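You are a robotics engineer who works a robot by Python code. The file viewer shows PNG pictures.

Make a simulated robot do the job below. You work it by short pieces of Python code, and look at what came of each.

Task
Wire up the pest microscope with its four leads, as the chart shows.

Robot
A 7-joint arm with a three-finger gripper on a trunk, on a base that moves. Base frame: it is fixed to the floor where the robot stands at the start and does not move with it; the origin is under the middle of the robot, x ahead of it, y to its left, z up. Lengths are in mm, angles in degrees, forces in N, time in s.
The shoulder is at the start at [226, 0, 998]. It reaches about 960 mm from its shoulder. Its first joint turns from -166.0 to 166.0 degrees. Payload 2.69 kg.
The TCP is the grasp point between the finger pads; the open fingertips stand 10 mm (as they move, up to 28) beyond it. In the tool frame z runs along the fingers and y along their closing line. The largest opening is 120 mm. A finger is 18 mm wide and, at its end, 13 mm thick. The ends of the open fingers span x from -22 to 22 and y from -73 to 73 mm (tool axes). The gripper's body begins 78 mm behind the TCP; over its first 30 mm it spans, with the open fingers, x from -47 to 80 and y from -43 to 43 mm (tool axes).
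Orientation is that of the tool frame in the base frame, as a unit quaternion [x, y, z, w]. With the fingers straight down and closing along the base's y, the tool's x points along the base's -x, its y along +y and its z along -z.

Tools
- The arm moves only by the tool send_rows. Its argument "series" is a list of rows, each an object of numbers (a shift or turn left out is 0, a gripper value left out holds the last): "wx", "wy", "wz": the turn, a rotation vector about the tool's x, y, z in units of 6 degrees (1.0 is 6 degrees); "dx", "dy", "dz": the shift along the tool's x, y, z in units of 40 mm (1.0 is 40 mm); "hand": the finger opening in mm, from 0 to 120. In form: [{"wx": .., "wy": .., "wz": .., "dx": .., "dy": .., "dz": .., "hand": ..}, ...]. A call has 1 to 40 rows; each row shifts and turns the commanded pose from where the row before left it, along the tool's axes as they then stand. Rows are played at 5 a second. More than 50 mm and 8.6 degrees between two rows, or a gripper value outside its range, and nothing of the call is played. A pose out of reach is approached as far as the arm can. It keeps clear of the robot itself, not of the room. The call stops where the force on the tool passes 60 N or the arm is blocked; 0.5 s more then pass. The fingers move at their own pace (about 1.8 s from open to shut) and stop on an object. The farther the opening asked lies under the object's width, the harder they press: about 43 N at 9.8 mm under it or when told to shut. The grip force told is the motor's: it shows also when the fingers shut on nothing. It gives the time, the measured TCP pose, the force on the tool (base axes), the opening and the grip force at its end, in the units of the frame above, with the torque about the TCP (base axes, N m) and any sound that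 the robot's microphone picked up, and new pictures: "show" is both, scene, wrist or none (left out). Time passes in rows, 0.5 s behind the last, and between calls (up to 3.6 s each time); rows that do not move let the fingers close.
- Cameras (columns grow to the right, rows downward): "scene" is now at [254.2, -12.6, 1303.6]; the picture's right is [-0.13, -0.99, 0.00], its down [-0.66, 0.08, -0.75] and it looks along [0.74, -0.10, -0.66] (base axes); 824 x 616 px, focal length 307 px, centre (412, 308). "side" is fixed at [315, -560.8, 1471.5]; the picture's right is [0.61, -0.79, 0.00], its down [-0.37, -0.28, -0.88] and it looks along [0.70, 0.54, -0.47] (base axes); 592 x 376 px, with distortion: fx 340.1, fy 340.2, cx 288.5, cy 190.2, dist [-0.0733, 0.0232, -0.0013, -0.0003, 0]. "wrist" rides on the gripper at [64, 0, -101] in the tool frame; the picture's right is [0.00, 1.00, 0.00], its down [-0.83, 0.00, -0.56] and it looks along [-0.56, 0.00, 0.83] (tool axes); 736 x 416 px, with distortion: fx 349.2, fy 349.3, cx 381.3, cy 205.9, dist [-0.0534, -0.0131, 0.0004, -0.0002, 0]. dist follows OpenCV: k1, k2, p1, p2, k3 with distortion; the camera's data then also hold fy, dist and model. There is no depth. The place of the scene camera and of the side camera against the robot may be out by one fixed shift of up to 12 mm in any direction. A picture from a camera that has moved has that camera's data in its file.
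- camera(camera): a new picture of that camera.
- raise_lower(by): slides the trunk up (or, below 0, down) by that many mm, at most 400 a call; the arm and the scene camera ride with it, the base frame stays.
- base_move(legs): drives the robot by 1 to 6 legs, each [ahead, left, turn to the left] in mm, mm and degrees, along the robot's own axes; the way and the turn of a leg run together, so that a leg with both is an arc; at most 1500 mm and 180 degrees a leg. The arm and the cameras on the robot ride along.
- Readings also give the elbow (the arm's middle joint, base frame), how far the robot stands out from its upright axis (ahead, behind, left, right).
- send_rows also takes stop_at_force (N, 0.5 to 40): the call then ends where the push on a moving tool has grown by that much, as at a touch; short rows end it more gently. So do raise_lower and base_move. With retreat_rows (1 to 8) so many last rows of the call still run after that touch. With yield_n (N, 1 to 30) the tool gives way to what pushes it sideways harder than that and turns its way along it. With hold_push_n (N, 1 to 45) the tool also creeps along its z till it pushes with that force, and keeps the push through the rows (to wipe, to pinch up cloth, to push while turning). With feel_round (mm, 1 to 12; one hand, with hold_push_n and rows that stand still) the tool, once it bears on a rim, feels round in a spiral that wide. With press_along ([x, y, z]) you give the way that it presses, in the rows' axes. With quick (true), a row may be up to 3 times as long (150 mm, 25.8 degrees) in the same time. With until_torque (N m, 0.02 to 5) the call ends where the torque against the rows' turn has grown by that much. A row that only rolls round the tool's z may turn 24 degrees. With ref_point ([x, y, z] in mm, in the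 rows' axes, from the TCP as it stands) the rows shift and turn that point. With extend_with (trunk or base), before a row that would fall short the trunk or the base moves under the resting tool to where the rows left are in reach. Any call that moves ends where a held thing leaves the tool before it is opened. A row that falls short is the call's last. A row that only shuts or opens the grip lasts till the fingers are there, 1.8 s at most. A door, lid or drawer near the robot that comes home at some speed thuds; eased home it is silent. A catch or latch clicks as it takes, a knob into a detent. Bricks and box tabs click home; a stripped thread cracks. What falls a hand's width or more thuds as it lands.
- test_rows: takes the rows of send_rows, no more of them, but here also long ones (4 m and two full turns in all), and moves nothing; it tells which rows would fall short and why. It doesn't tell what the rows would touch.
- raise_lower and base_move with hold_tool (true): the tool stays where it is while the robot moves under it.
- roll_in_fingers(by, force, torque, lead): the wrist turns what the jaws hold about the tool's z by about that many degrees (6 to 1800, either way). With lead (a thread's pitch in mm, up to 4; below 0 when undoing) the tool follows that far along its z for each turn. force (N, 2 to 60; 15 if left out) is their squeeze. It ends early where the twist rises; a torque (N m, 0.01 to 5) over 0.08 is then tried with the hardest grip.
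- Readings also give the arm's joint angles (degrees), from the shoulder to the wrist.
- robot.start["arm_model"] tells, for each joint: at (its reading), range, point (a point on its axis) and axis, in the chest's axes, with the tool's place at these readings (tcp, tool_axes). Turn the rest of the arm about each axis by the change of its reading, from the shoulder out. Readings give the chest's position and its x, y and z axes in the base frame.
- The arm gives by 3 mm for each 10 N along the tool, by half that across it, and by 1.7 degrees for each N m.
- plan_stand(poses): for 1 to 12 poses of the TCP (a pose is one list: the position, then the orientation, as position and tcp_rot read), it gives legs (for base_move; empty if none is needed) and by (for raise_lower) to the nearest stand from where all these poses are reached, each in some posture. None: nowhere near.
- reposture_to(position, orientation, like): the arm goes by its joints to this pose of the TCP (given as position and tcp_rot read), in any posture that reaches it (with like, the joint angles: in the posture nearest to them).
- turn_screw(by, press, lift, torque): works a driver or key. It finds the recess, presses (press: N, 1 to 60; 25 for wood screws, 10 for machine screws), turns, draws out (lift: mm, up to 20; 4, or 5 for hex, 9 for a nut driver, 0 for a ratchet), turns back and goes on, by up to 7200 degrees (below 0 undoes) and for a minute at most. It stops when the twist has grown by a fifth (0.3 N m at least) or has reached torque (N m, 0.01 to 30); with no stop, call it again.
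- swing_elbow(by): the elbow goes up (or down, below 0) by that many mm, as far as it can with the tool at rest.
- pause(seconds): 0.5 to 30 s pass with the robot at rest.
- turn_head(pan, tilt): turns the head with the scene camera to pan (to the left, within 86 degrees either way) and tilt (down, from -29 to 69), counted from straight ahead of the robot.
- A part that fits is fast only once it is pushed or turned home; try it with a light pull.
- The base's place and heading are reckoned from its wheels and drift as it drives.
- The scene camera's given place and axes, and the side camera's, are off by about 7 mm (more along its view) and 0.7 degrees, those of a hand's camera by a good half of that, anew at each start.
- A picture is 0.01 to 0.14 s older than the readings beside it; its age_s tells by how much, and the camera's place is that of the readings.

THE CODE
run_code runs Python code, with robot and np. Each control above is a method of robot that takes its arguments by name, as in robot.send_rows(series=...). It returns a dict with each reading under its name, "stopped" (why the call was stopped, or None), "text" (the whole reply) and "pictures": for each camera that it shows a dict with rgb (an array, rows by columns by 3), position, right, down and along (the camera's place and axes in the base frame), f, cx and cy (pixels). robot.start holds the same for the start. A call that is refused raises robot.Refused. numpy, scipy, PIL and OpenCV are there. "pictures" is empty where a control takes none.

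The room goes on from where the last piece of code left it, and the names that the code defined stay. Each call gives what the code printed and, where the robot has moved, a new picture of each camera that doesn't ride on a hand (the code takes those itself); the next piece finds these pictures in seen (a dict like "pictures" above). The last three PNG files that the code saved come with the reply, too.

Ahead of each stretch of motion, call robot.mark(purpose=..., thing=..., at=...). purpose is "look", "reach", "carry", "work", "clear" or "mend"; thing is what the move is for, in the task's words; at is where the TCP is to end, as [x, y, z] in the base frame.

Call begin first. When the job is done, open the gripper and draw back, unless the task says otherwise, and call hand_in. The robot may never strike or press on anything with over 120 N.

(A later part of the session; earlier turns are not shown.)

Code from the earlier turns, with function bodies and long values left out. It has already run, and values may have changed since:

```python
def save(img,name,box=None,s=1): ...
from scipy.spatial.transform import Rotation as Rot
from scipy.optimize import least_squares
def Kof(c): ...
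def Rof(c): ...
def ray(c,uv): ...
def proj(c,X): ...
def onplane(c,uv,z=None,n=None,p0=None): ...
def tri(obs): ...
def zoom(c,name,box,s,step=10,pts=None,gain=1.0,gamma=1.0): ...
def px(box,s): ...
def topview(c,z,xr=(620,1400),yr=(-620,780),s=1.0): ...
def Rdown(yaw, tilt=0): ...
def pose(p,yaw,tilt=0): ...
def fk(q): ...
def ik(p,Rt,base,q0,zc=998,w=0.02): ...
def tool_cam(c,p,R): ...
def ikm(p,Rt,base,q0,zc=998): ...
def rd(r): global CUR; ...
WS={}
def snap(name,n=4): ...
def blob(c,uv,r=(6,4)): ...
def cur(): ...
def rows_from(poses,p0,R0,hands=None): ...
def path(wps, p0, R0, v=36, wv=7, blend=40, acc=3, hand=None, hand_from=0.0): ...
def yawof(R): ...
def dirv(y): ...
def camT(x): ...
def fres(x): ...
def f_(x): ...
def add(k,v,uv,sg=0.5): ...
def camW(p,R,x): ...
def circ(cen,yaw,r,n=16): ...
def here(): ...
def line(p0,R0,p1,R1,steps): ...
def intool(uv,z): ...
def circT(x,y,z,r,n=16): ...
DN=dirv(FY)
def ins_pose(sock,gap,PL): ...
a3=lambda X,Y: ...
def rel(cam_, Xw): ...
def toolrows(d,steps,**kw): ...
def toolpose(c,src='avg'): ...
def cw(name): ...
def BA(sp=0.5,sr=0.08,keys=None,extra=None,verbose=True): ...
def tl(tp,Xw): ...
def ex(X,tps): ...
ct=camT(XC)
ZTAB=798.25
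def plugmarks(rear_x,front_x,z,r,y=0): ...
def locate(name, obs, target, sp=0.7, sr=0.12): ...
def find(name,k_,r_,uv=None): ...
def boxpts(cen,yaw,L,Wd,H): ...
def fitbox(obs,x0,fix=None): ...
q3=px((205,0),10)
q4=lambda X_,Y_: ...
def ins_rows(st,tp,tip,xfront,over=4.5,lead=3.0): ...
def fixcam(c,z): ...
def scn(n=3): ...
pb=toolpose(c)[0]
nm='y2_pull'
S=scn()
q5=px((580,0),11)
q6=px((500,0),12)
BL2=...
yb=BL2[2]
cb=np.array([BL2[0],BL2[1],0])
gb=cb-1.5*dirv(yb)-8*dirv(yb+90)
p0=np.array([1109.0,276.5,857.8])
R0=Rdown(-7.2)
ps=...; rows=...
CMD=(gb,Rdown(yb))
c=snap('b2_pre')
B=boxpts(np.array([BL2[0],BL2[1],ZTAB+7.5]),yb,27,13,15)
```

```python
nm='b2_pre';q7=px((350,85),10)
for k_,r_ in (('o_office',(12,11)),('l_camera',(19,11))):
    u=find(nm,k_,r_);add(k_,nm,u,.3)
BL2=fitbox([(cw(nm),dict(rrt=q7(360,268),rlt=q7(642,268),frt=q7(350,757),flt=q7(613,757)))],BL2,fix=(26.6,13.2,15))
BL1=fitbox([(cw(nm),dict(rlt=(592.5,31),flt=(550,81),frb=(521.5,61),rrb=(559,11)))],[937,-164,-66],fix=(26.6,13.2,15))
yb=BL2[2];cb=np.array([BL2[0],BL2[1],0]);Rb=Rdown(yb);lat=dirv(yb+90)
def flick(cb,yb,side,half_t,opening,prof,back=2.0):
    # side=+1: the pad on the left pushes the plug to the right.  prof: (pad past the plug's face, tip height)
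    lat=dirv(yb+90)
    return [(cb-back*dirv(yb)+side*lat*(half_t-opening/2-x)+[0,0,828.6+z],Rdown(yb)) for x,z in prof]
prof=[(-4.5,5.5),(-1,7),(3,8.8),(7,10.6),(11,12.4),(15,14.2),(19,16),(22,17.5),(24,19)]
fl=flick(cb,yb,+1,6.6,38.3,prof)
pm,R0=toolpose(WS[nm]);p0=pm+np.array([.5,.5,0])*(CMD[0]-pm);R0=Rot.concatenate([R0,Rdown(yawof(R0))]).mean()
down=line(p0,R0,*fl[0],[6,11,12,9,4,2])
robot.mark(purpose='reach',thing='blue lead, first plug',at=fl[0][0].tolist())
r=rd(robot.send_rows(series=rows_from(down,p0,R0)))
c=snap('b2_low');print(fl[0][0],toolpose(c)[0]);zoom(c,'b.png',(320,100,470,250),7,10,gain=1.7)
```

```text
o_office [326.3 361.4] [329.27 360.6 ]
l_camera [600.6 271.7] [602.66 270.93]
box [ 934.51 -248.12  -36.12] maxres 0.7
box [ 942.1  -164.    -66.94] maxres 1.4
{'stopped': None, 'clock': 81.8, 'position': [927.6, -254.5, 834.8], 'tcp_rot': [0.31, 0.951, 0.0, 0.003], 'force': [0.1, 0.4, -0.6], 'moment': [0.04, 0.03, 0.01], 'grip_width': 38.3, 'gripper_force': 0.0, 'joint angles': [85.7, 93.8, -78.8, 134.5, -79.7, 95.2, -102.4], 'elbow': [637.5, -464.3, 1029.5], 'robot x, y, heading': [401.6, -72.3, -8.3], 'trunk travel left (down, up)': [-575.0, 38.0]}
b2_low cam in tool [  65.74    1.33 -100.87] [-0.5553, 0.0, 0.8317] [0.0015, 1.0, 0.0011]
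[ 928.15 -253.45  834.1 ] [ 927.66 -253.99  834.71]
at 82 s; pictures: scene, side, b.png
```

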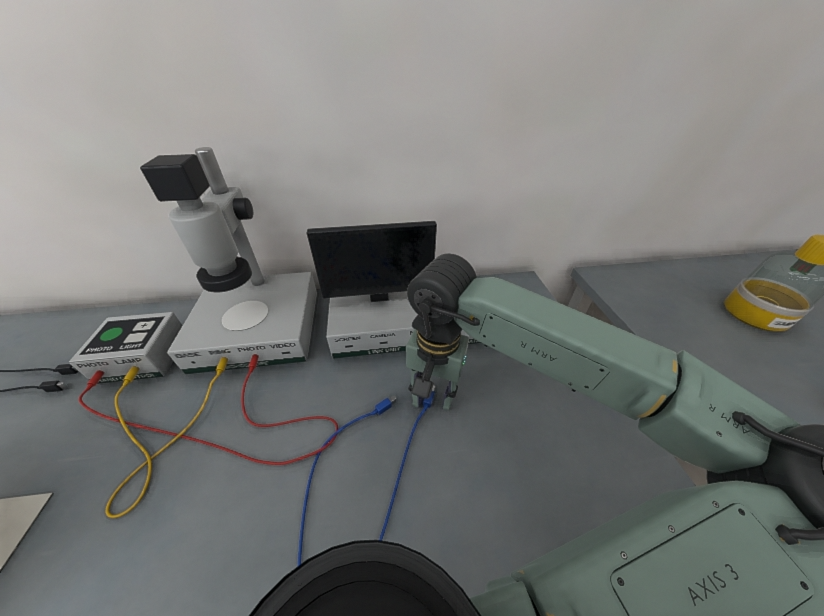

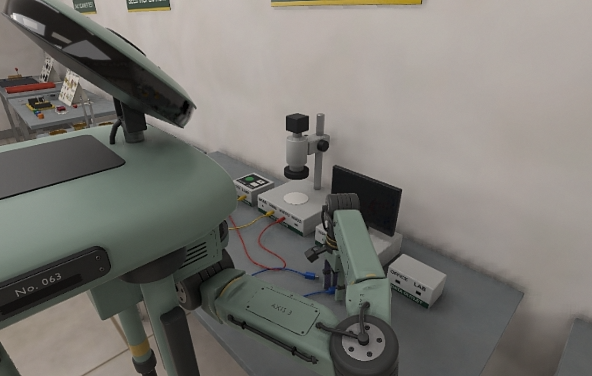

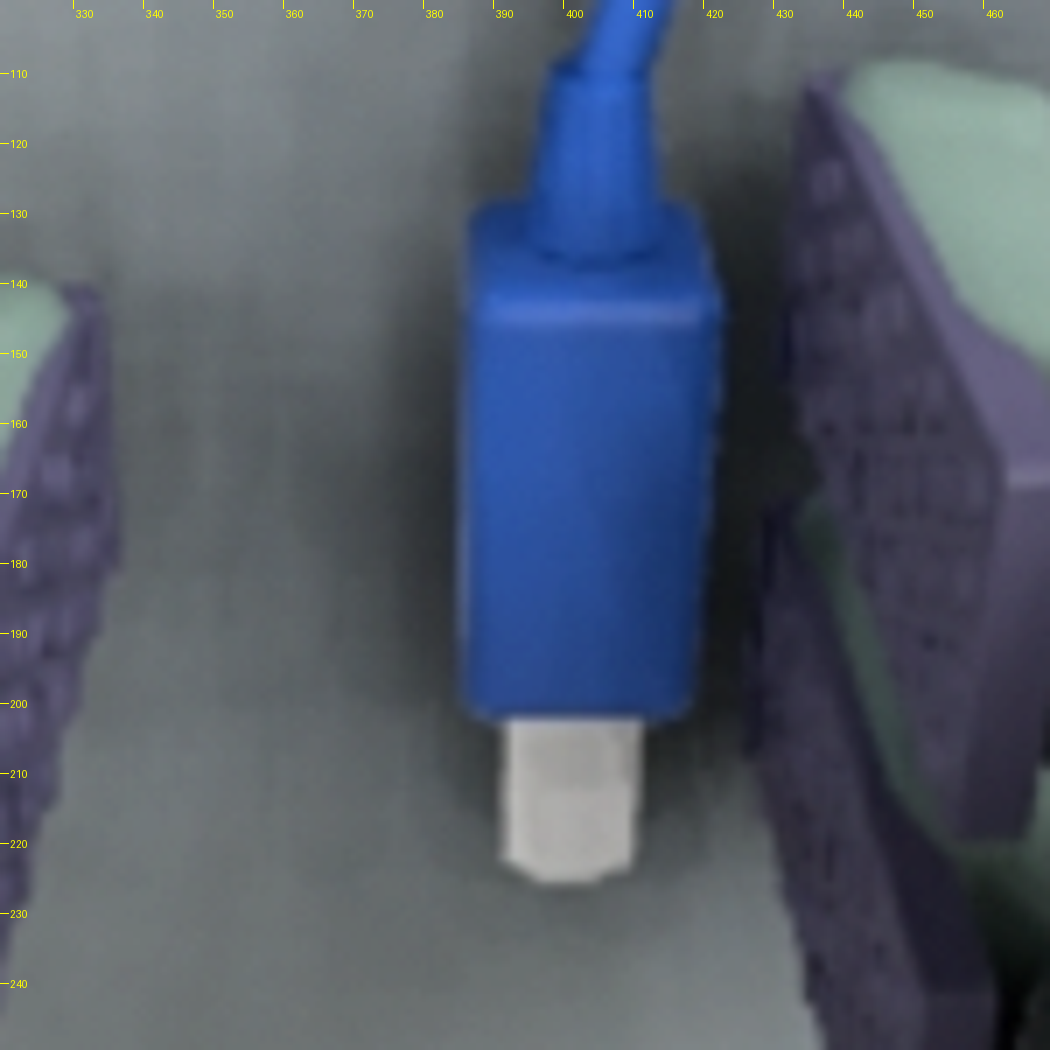

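```python
robot.mark(purpose='work',thing='blue lead, first plug: tip it onto its broad face',at=fl[-1][0].tolist())
r=rd(robot.send_rows(series=rows_from(fl[1:],*fl[0])));CMD=fl[-1]
c=snap('b2_fl');print(fl[-1][0],toolpose(c)[0]);zoom(c,'b.png',(320,80,470,230),7,10,gain=1.7)
```

```text
{'stopped': None, 'clock': 83.5, 'position': [910.4, -277.6, 849.0], 'tcp_rot': [0.309, 0.951, 0.0, 0.003], 'force': [0.2, -0.1, 0.5], 'moment': [-0.01, 0.01, 0.0], 'grip_width': 38.3, 'gripper_force': 0.1, 'joint angles': [90.6, 93.8, -76.3, 134.7, -77.8, 96.8, -106.8], 'elbow': [605.7, -462.2, 1032.7], 'robot x, y, heading': [401.6, -72.3, -8.3], 'trunk travel left (down, up)': [-575.0, 38.0]}
b2_fl cam in tool [  64.77    0.3  -100.57] [-0.5551, 0.0027, 0.8317] [0.0039, 1.0, -0.0007]
[ 911.35 -276.47  847.6 ] [ 910.63 -277.65  848.76]
at 84 s; pictures: scene, side, b.png
```

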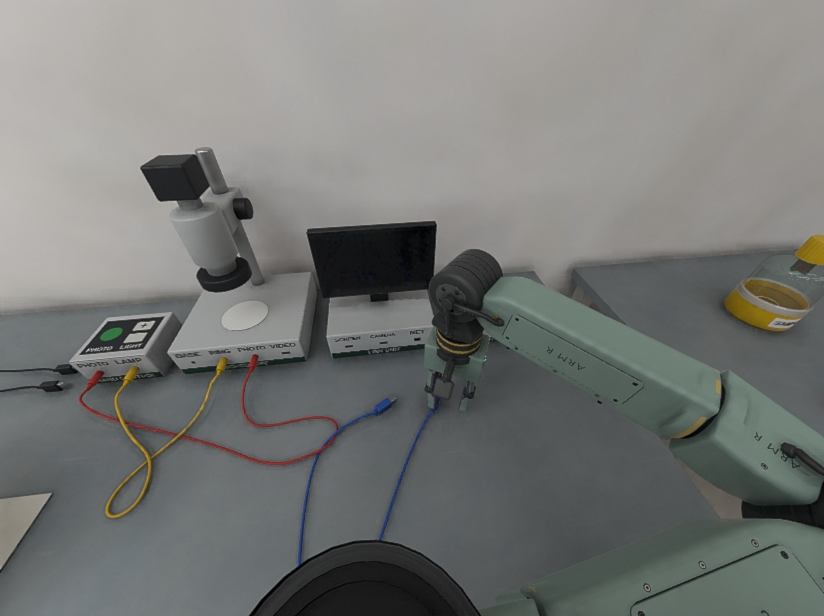

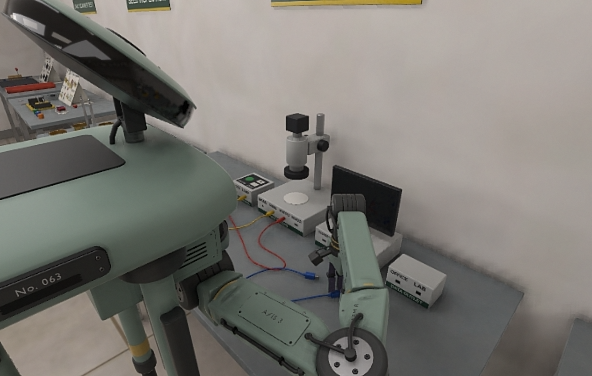

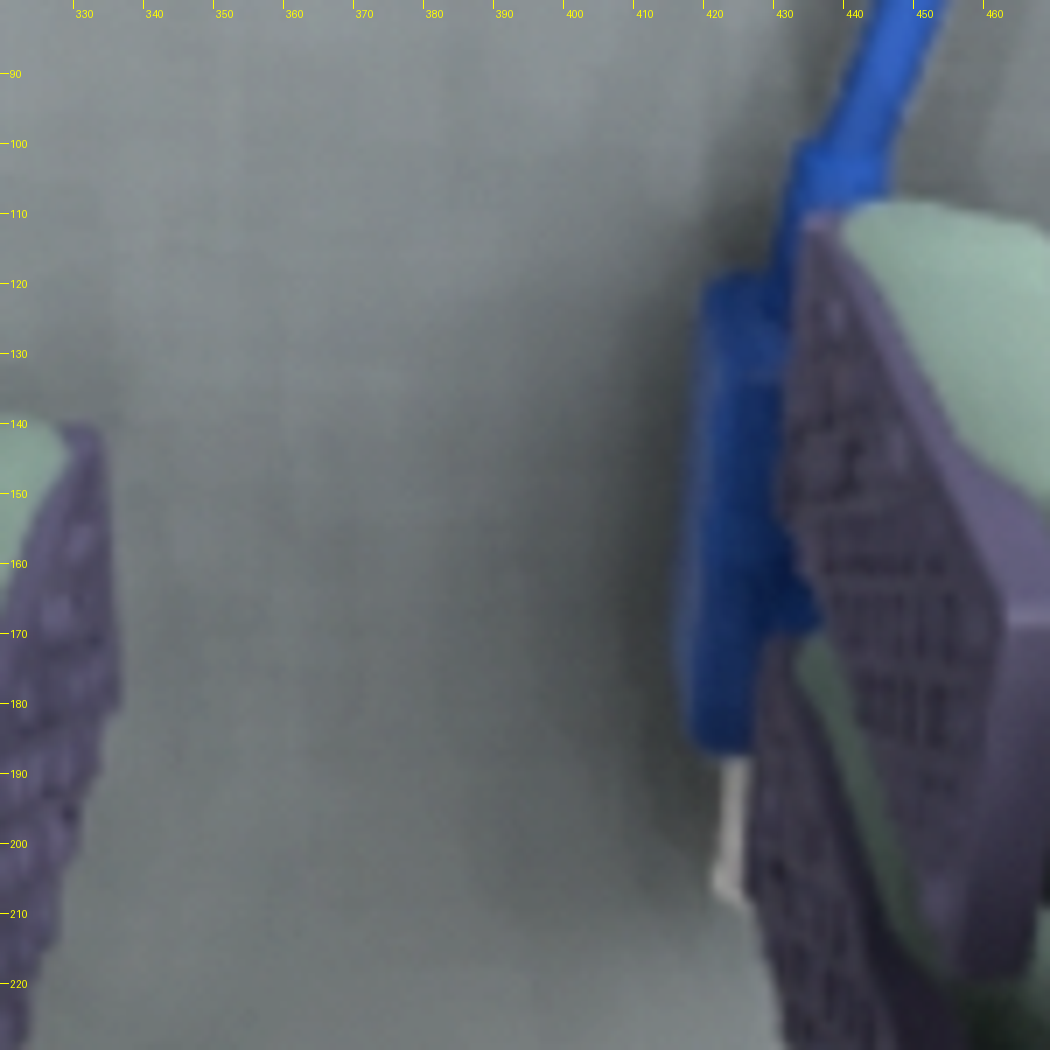

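```python
q8=px((320,80),7);q9=px((320,100),7)
print('before');fitbox([(cw('b2_low'),dict(rrb=q9(470,200),rrt=q9(465,315),rlt=q9(724,315),frt=q9(463,722),flt=q9(692,722)))],[934,-248,-36,27,13,15])
for fix in[(26.6,13.2,15),(26.6,15,13.2)]:
    x=fitbox([(cw('b2_fl'),dict(rrb=q8(705,272),rrt=q8(712,372),frt=q8(690,757)))],[925,-260,-36],fix=fix)
    B=boxpts(np.array([x[0],x[1],ZTAB+fix[2]/2]),x[2],*fix);boot=np.array([x[0],x[1],ZTAB+fix[2]/2])-23.3*dirv(x[2])
    print('boot end',proj(cw('b2_fl'),boot),'seen',q8(843,150))
S=scn();zoom(S,'a.png',(415,375,470,425),16,5,gain=1.5)
zoom(WS['b2_fl'],'b.png',(400,90,460,220),10,5,gain=2.2,gamma=.8)
```

```text
before
box [ 933.9  -248.39  -36.     26.06   13.62   16.45] maxres 0.7
box [ 926.79 -260.89  -36.03] maxres 1.2
boot end [438.02 102.8 ] seen (439.92857142857144, 100.92857142857143)
box [ 927.86 -260.35  -35.9 ] maxres 2.2
boot end [440.   103.45] seen (439.92857142857144, 100.92857142857143)
at 84 s; pictures: a.png, b.png
```

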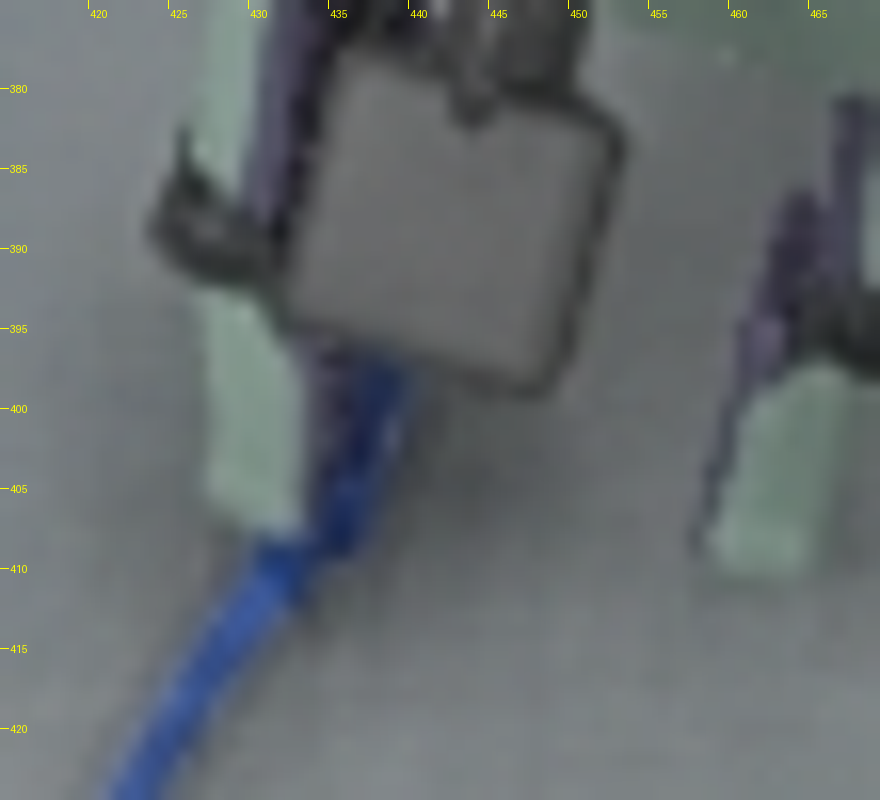

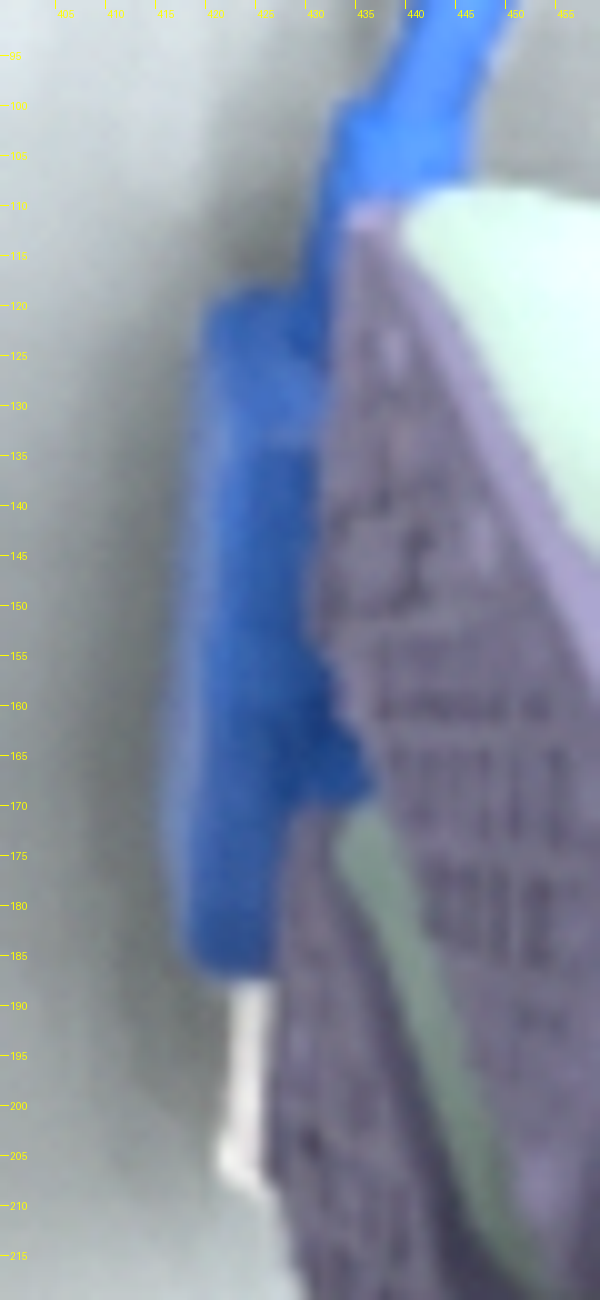

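```python
BD=(26.2,13.4,16.2)
q10=px((400,90),10)
BL2=fitbox([(cw('b2_fl'),dict(rrb=q10(203,288),rrt=q10(215,437),frt=q10(182,980),frb=q10(158,835)))],[925,-260,-36],fix=BD)
pm,Rm=toolpose(WS['b2_fl']);cb=np.array([BL2[0],BL2[1],0]);print('plug in tool',Rm.inv().apply(cb-pm))
def topple_start(cb,yb,side,half_t,opening,d,z,back=1.0):
    # side=+1: left pad's edge on the plug's top, d from its left rim
    return cb-back*dirv(yb)+side*dirv(yb+90)*(half_t-d-opening/2)+[0,0,828.6+z]
yb=-36.05;t0=topple_start(cb,yb,+1,6.7,38.3,3.2,19.5)
p0=pm+np.array([.5,.5,.3])*(CMD[0]-pm);R0=Rdown(yb)
ps=line(p0,R0,t0,R0,[1,1.3,1])+[(t0-[0,0,k_],R0) for k_ in(1.2,2.2,3.2,4.2,5.2,6.2)]
robot.mark(purpose='mend',thing='blue lead, first plug: tip it onto its broad face',at=(t0-[0,0,3.5]).tolist())
r=rd(robot.send_rows(series=rows_from(ps,p0,R0),stop_at_force=3))
c=snap('b2_t0');print(t0,toolpose(c)[0])
zoom(c,'b.png',(370,90,480,230),8,10,gain=2.0,gamma=.85)
```

```text
box [ 926.62 -260.88  -35.98] maxres 2.0
plug in tool [  1.39  21.54 848.8 ]
{'stopped': "stopped in row 9: the force on the tool changed by as much as was asked; the commanded pose now lies on the row's line, as far along as the tool got", 'clock': 86.0, 'position': [917.3, -273.8, 843.9], 'tcp_rot': [0.31, 0.951, 0.0, 0.003], 'force': [0.6, -0.2, 0.5], 'moment': [0.02, 0.0, 0.01], 'grip_width': 38.3, 'gripper_force': 0.0, 'joint angles': [89.4, 93.8, -77.1, 134.4, -78.4, 96.4, -106.0], 'elbow': [613.5, -465.3, 1031.3], 'robot x, y, heading': [401.6, -72.3, -8.3], 'trunk travel left (down, up)': [-577.0, 36.0]}
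   > stopped in row 9: the force on the tool changed by as much as was asked; the commanded pose now lies on the row's line, as far along as the tool got
b2_t0 cam in tool [  66.36   -0.86 -102.28] [-0.5535, 0.002, 0.8329] [0.0032, 1.0, -0.0002]
[ 916.6  -272.94  848.1 ] [ 916.44 -273.83  844.44]
at 86 s; pictures: scene, side, b.png
```

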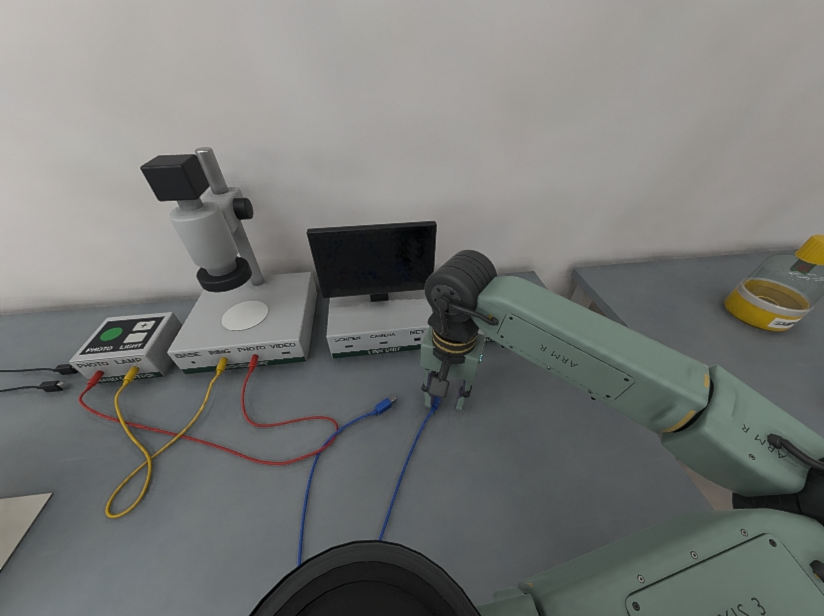

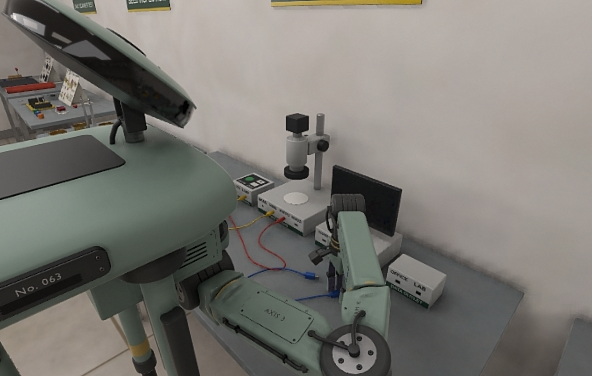

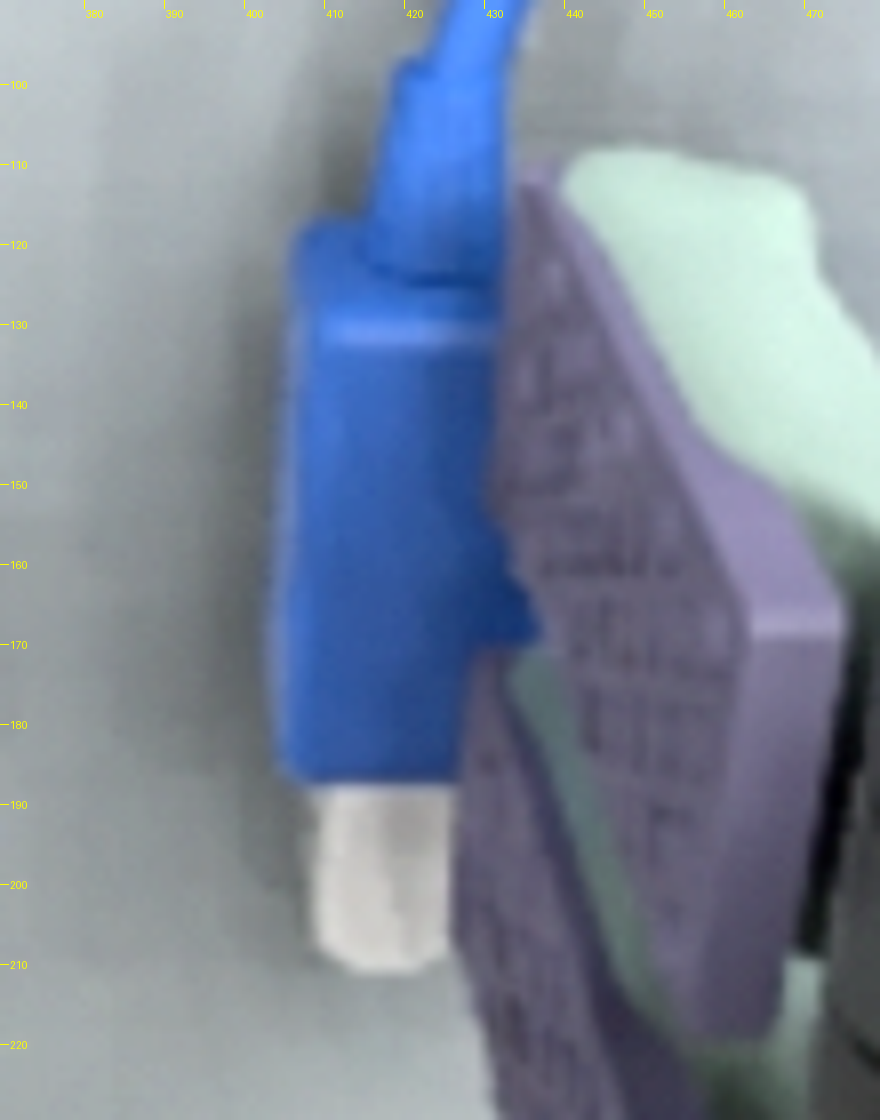

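```python
pa=toolpose(WS['b2_t0'])[0]
du=[0,1.5,2,2,2,2,2,2,2];dz=[1.0,0,0,0,0.3,0.7,1.2,1.6,2.0]
rows=[dict(dy=u/40,dz=z/40) for u,z in zip(du,dz)]
robot.mark(purpose='work',thing='blue lead, first plug: tip it onto its broad face',at=(pa+15.5*dirv(yb+90)-[0,0,8]).tolist())
r=rd(robot.send_rows(series=rows,hold_push_n=4))
c=snap('b2_t1');pb=toolpose(c)[0];print(pb,Rdown(yb).inv().apply(pb-pa))
zoom(c,'b.png',(340,90,470,240),8,10,gain=2.0,gamma=.85)
```

```text
{'stopped': None, 'clock': 88.2, 'position': [924.7, -261.2, 838.0], 'tcp_rot': [0.31, 0.951, -0.001, 0.003], 'force': [-0.8, 0.8, -0.2], 'moment': [0.01, -0.01, -0.04], 'grip_width': 38.3, 'gripper_force': 0.1, 'joint angles': [86.8, 93.8, -78.3, 134.3, -79.3, 95.6, -103.7], 'elbow': [630.7, -465.8, 1031.4], 'robot x, y, heading': [401.6, -72.3, -8.3], 'trunk travel left (down, up)': [-577.0, 36.0]}
b2_t1 cam in tool [  64.73   -0.66 -102.21] [-0.554, 0.0029, 0.8325] [0.0047, 1.0, -0.0005]
[ 924.62 -261.59  838.53] [ 0.59 14.7   5.91]
at 88 s; pictures: scene, side, b.png
```

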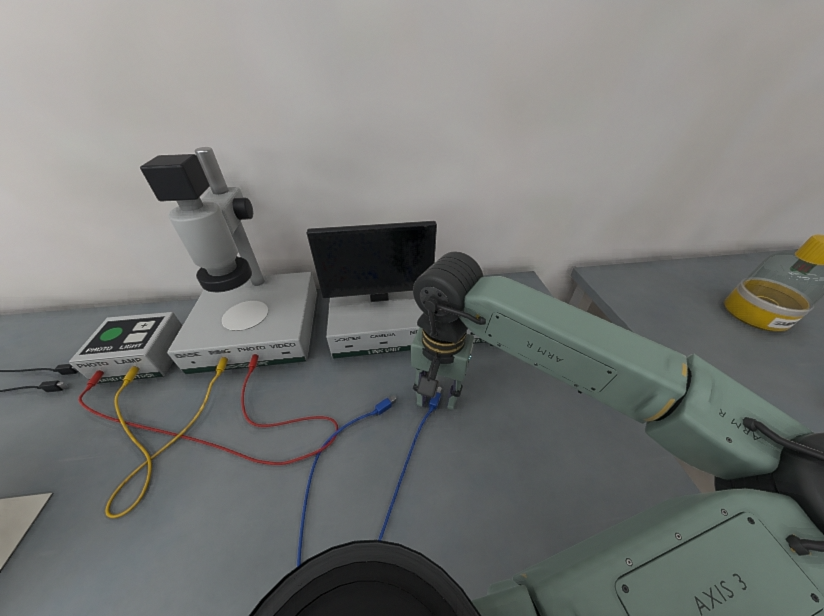

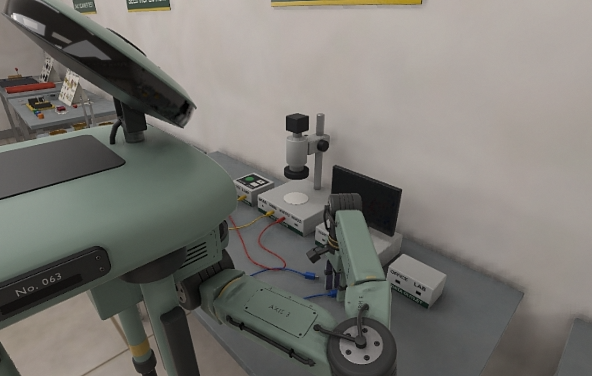

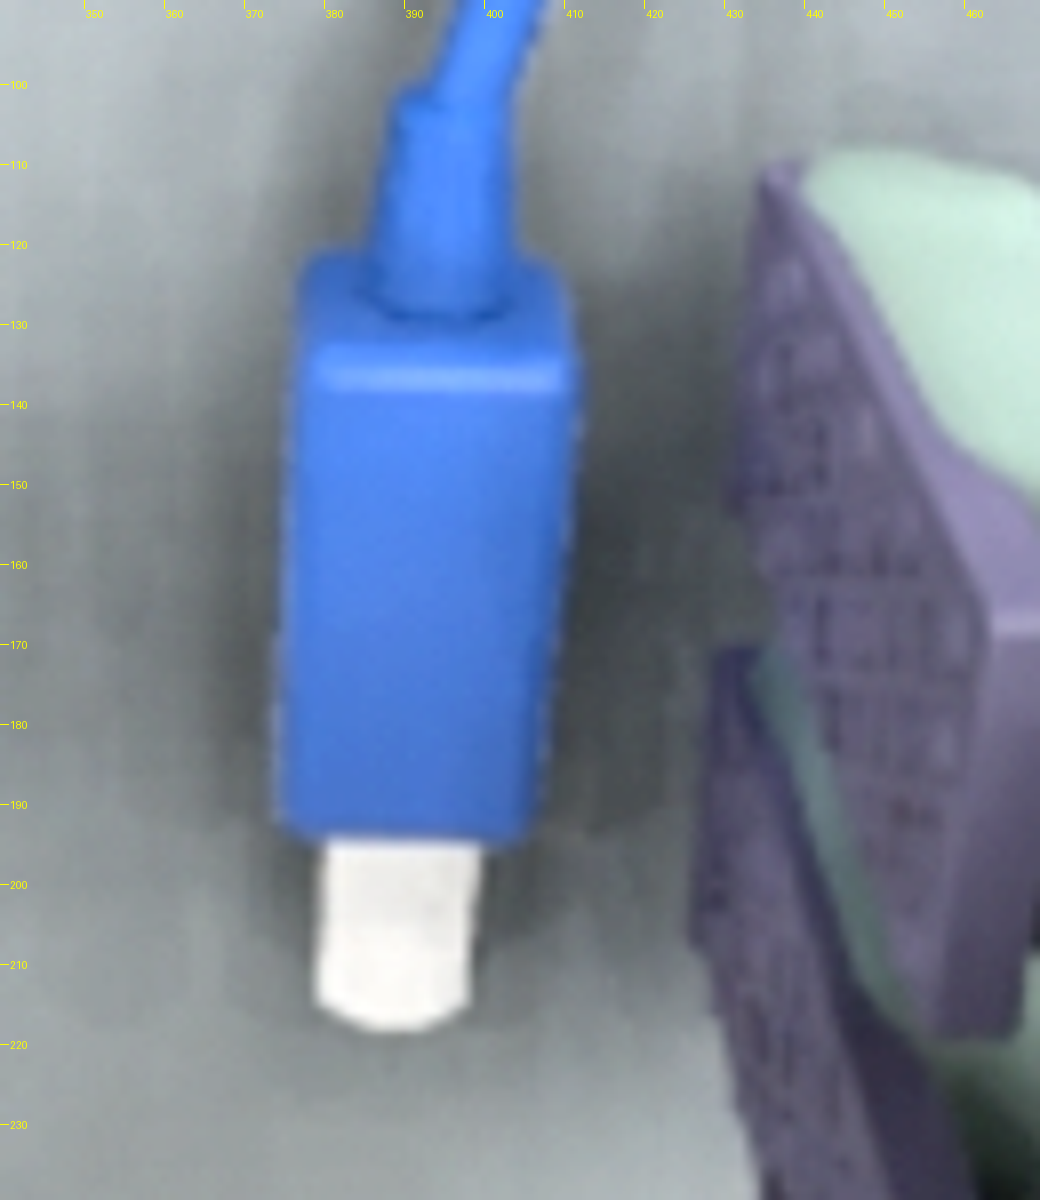

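```python
q11=px((340,90),8)
BL2=fitbox([(cw('b2_t1'),dict(rrb=q11(303,253),rrt=q11(292,378),rlt=q11(586,380),frt=q11(277,840),flt=q11(535,845)))],[925,-260,-36],fix=BD)
pm,Rm=toolpose(WS['b2_t1']);cb=np.array([BL2[0],BL2[1],0]);yb=BL2[2]
t0=topple_start(cb,yb,+1,6.7,38.3,2.8,19,back=0.5);Rb=Rdown(yb)
p0=pm.copy();R0=Rdown(-36.05)
ps=[(p0+[0,0,5]-1*dirv(yb+90),R0),(p0+(t0-p0)*[.35,.35,1]+[0,0,1],Rb),(p0+(t0-p0)*[.85,.85,1]+[0,0,1],Rb),(t0,Rb)]+[(t0-[0,0,k_],Rb) for k_ in(1.2,2.2,3.2,4.2,5.2,6.2)]
robot.mark(purpose='mend',thing='blue lead, first plug: tip it onto its broad face',at=(t0-[0,0,3.5]).tolist())
r=rd(robot.send_rows(series=rows_from(ps,p0,R0),stop_at_force=3))
c=snap('b2_t2');pa=toolpose(c)[0];print(t0,pa)
zoom(c,'b.png',(370,90,480,230),8,10,gain=2.0,gamma=.85)
```

```text
box [ 927.28 -258.7   -37.94] maxres 1.0
{'stopped': "stopped in row 9: the force on the tool changed by as much as was asked; the commanded pose now lies on the row's line, as far along as the tool got", 'clock': 90.6, 'position': [918.3, -269.9, 843.4], 'tcp_rot': [0.323, 0.946, 0.0, 0.001], 'force': [0.2, -0.2, 0.4], 'moment': [0.0, 0.01, 0.03], 'grip_width': 38.3, 'gripper_force': 0.0, 'joint angles': [88.8, 94.0, -77.2, 134.2, -78.1, 96.3, -104.0], 'elbow': [619.8, -464.0, 1034.1], 'robot x, y, heading': [401.6, -72.3, -8.3], 'trunk travel left (down, up)': [-577.0, 36.0]}
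   > stopped in row 9: the force on the tool changed by as much as was asked; the commanded pose now lies on the row's line, as far along as the tool got
b2_t2 cam in tool [  64.56   -1.2  -101.72] [-0.5548, 0.0026, 0.832] [0.0043, 1.0, -0.0003]
[ 917.51 -270.42  847.6 ] [ 918.14 -270.61  843.72]
at 91 s; pictures: scene, side, b.png
```

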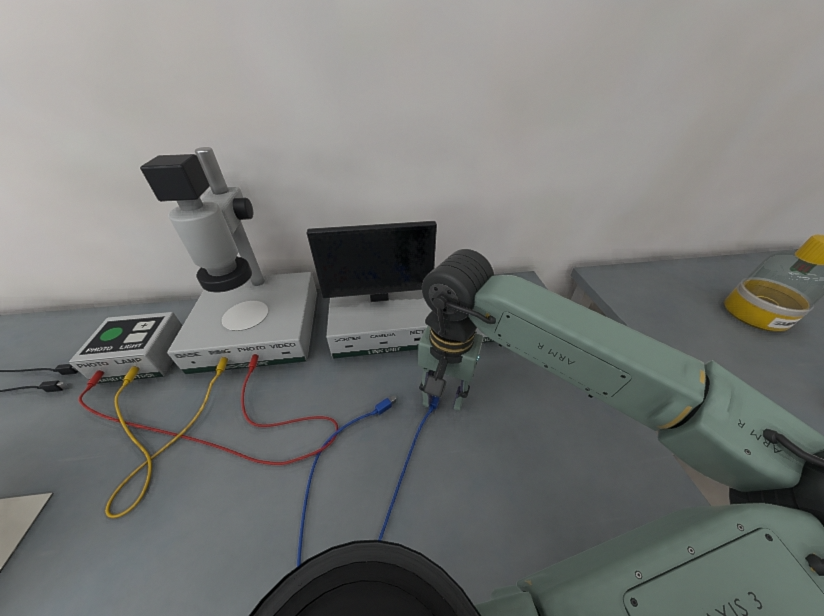

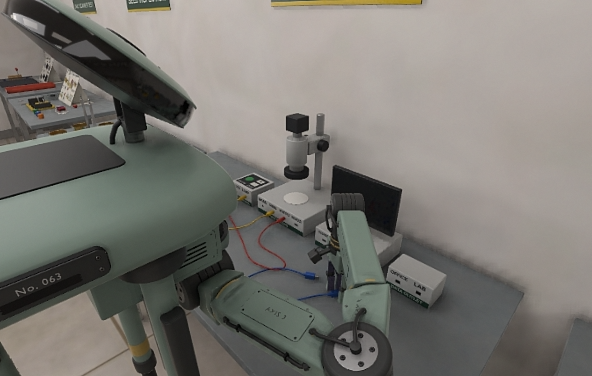

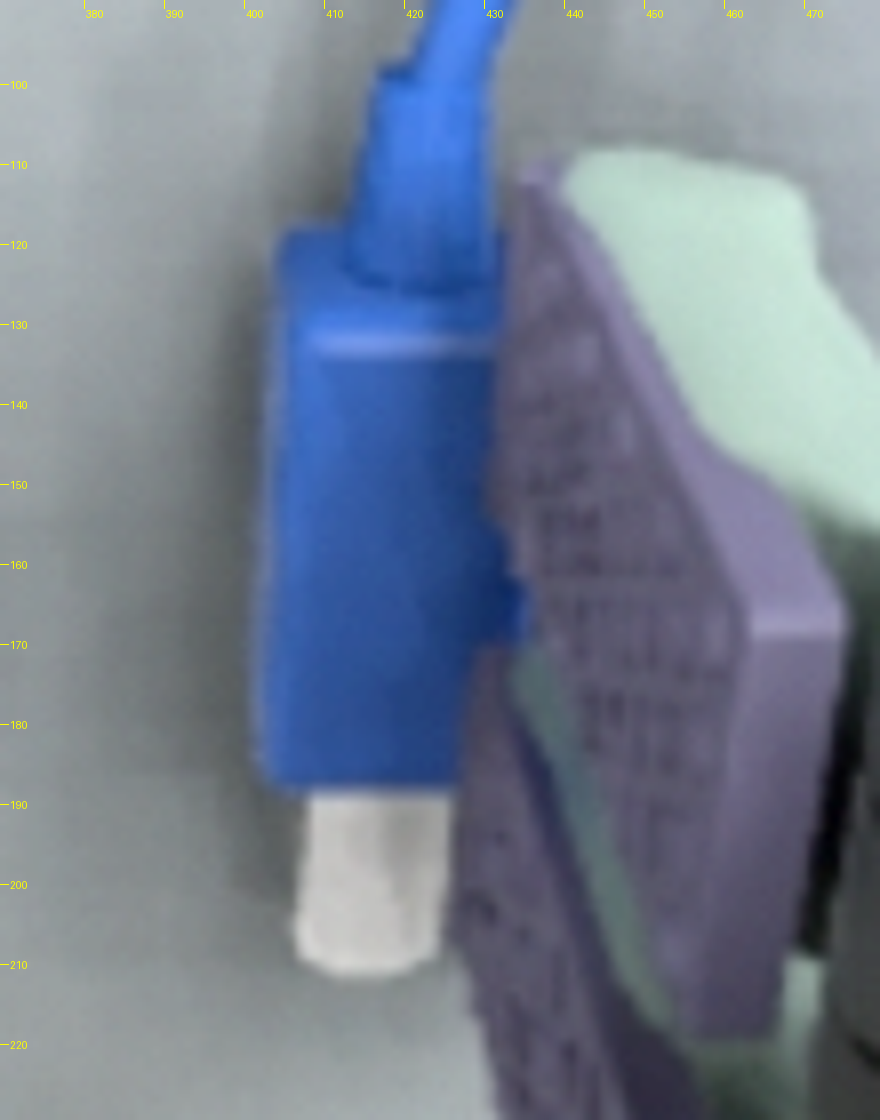

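```python
robot.mark(purpose='work',thing='blue lead, first plug: tip it onto its broad face',at=(pa+5*dirv(yb+90)-[0,0,1]).tolist())
r=rd(robot.send_rows(series=[dict(dz=1.5/40),dict(dy=1.5/40),dict(dy=2/40),dict(dy=1.5/40),{},{}]))
c=snap('b2_t3');pb=toolpose(c)[0];print(pb,Rb.inv().apply(pb-pa),'force tool',Rb.inv().apply(r['mean force']))
zoom(c,'b.png',(370,90,480,230),8,10,gain=2.0,gamma=.85)
```

```text
{'stopped': None, 'clock': 92.1, 'position': [922.0, -265.5, 843.6], 'tcp_rot': [0.323, 0.946, 0.001, 0.001], 'force': [0.8, -0.1, 3.7], 'moment': [0.04, -0.03, -0.01], 'grip_width': 38.3, 'gripper_force': 0.4, 'joint angles': [87.9, 94.1, -77.4, 134.2, -78.2, 96.0, -103.2], 'elbow': [623.4, -464.3, 1034.4], 'robot x, y, heading': [401.6, -72.3, -8.3], 'trunk travel left (down, up)': [-577.0, 36.0]}
   > mean force: [0.83, 0.17, 2.48]
b2_t3 cam in tool [  66.27   -1.65 -101.09] [-0.5545, 0.0011, 0.8322] [0.0044, 0.9999, 0.0015]
[ 920.95 -265.92  843.59] [0.66 5.43 0.13] force tool [-0.55  0.64 -2.48]
at 92 s; pictures: scene, side, b.png
```

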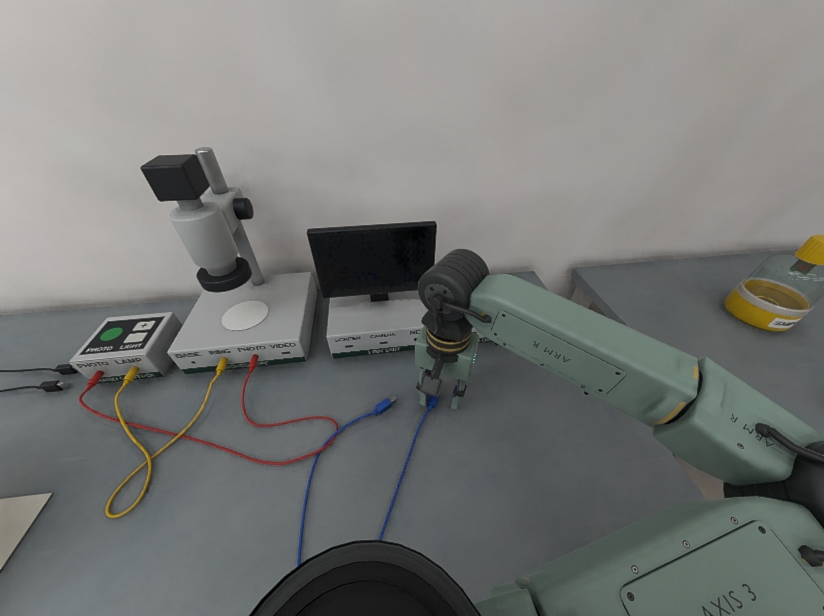

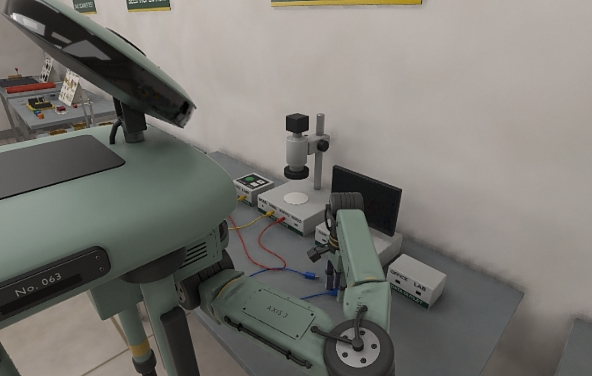

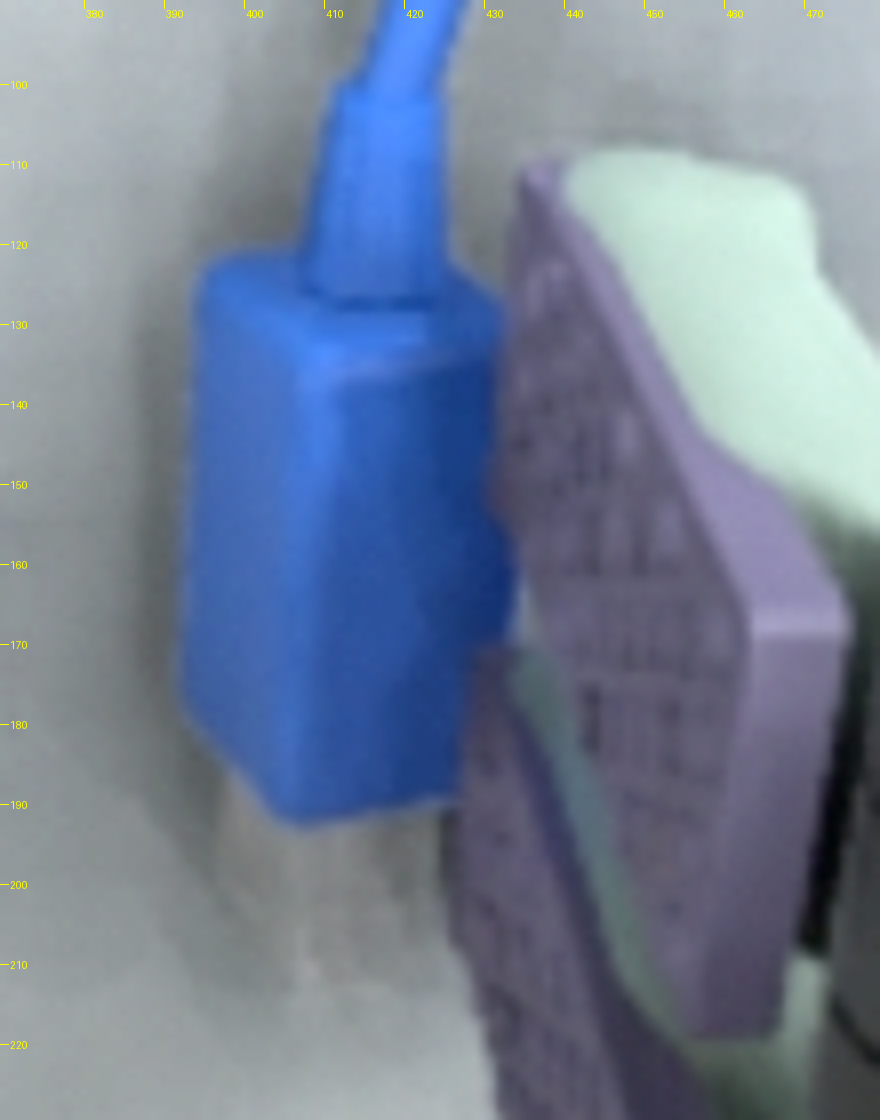

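```python
r=rd(robot.send_rows(series=[dict(dy=1.8/40,dz=0.5/40),dict(dy=1.7/40,dz=0.7/40),dict(dy=1.5/40,dz=0.8/40),{},{}]))
c=snap('b2_t4');pb=toolpose(c)[0];print(pb,Rb.inv().apply(pb-pa),'force tool',Rb.inv().apply(r['mean force']))
zoom(c,'b.png',(370,90,480,230),8,10,gain=2.0,gamma=.85)
```

```text
{'stopped': None, 'clock': 93.2, 'position': [923.7, -263.0, 842.3], 'tcp_rot': [0.324, 0.946, 0.0, 0.001], 'force': [0.0, -0.4, -0.6], 'moment': [0.02, 0.02, 0.0], 'grip_width': 38.3, 'gripper_force': 0.1, 'joint angles': [87.1, 94.1, -77.9, 134.0, -78.6, 95.8, -102.5], 'elbow': [628.8, -465.0, 1033.2], 'robot x, y, heading': [401.6, -72.3, -8.3], 'trunk travel left (down, up)': [-577.0, 36.0]}
   > mean force: [0.48, -0.25, -0.07]
b2_t4 cam in tool [ 65.3   -1.01 -99.32] [-0.554, 0.0034, 0.8325] [0.0059, 1.0001, -0.0001]
[ 923.29 -263.34  841.39] [0.41 8.9  2.33] force tool [-0.53  0.1   0.07]
at 93 s; pictures: scene, side, b.png
```

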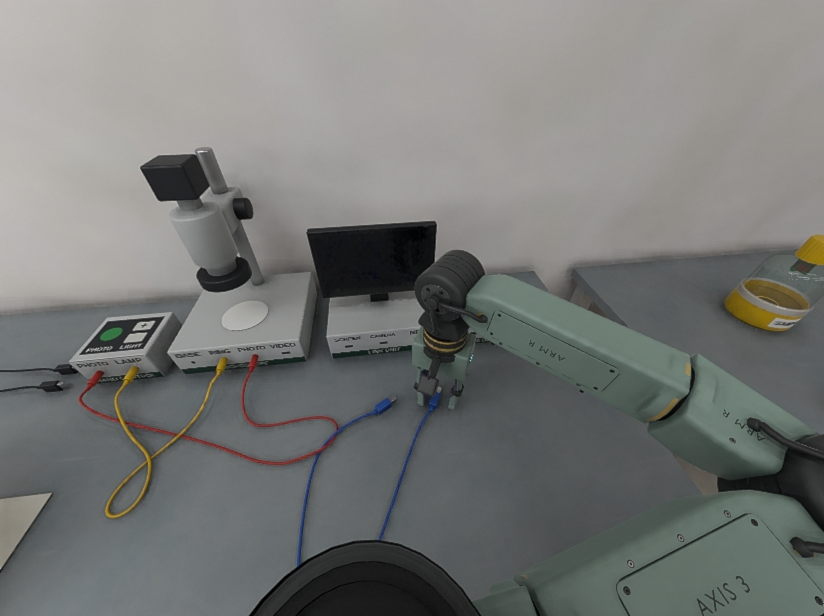

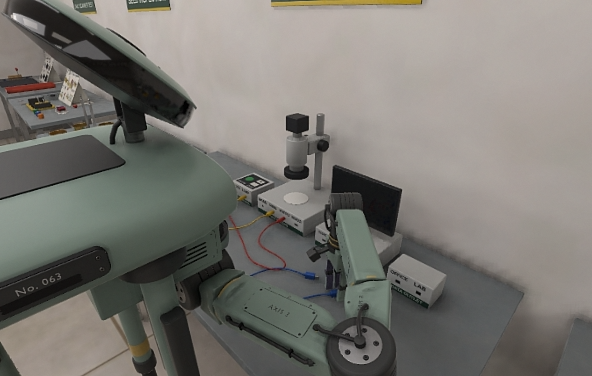

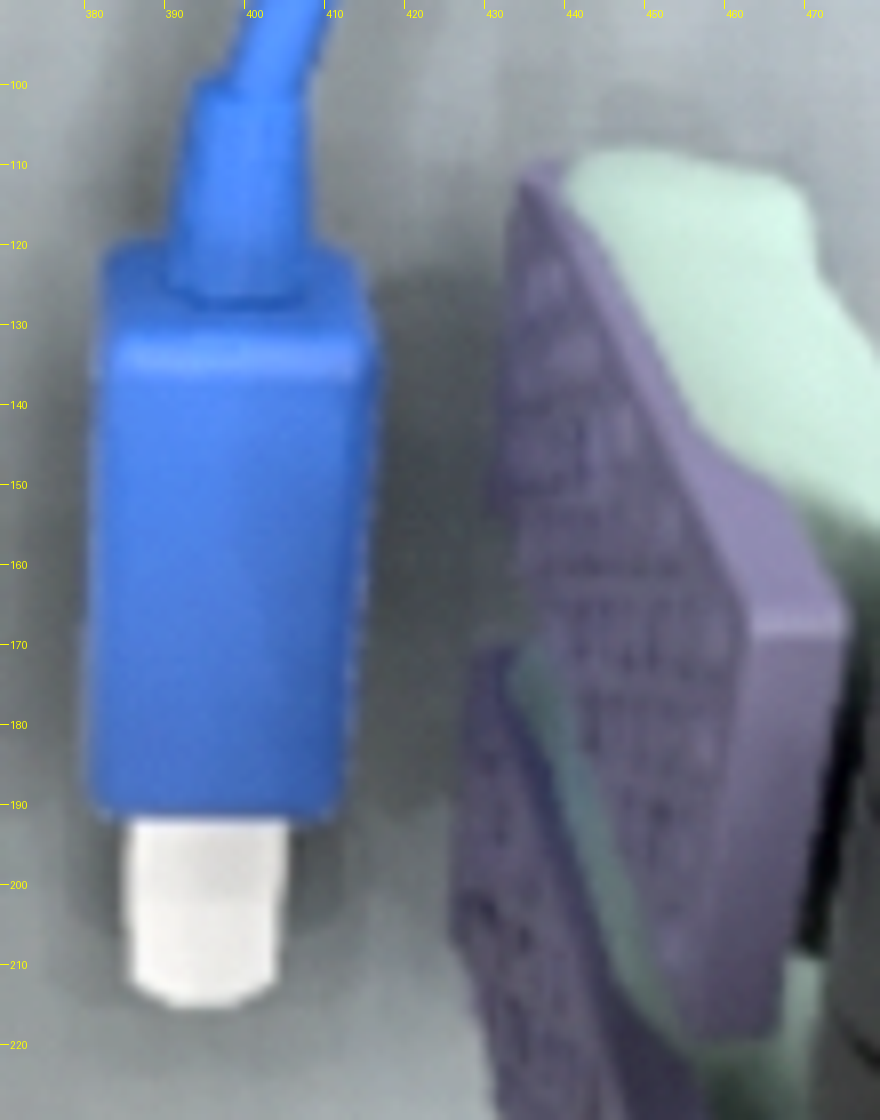

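```python
q12=px((370,90),8)
SG=dict(flt=(1,1,1),frt=(1,-1,1),rlt=(-1,1,1),rrt=(-1,-1,1),flb=(1,1,-1),frb=(1,-1,-1),rlb=(-1,1,-1),rrb=(-1,-1,-1))
def boxT(x,dims):
    # tool frame: x=[cx,cy,cz,yaw,roll]; roll>0 leans to +y
    Rr=Rot.from_euler('z',-x[3],degrees=True)*Rot.from_euler('x',x[4],degrees=True)
    return {n:np.array(x[:3])+Rr.apply([-s[0]*dims[0]/2,s[1]*dims[1]/2,-s[2]*dims[2]/2]) for n,s in SG.items()}
def fitT(d,dims,x0,ztab,sz=.5):
    def fun(x):
        B=boxT(x,dims);return np.r_[np.concatenate([proj(ct,B[n])-uv for n,uv in d.items()]),(max(b[2] for b in B.values())-ztab)/sz]
    s=least_squares(fun,x0);print(s.x,np.abs(s.fun).max().round(1));return s.x
x2=fitT(dict(rrb=q12(280,228),rrt=q12(278,345),frt=q12(262,795),frb=q12(250,680)),BD,[0,15,37,0,0.1],843.7-ZTAB)
x3=fitT(dict(rrb=q12(195,258),rrt=q12(315,380),frb=q12(178,705),frt=q12(292,835)),BD,[0,12,37,0,18],843.6-ZTAB)
x4=fitT(dict(rrb=q12(105,243),rrt=q12(92,358),rlt=q12(386,358),frt=q12(85,818),flt=q12(342,822)),BD,[0,6,35,0,0.1],841.4-ZTAB)
for x in(x2,x3,x4):
    B=boxT(x,BD);print({n:np.round((B['f'+n]+B['r'+n])[1:]/2,1).tolist() for n in('lt','rt','lb','rb')})
zoom(WS['b2_t3'],'a.png',(400,95,490,225),9,10,gain=2.2,gamma=.8)
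import importlib.util;print(importlib.util.find_spec('mujoco'))
```

```text
[-0.8  15.58 37.02 -0.25 -2.22] 2.3
[-0.8  13.64 35.43 -0.1  19.89] 0.8
[-0.43  6.34 34.85 -0.57 -0.86] 1.3
{'lt': [22.0, 28.7], 'rt': [8.6, 29.2], 'lb': [22.6, 44.9], 'rb': [9.2, 45.4]}
{'lt': [22.7, 30.1], 'rt': [10.1, 25.5], 'lb': [17.2, 45.3], 'rb': [4.6, 40.8]}
{'lt': [12.9, 26.7], 'rt': [-0.5, 26.9], 'lb': [13.2, 42.8], 'rb': [-0.2, 43.0]}
at 93 s; pictures: a.png
```

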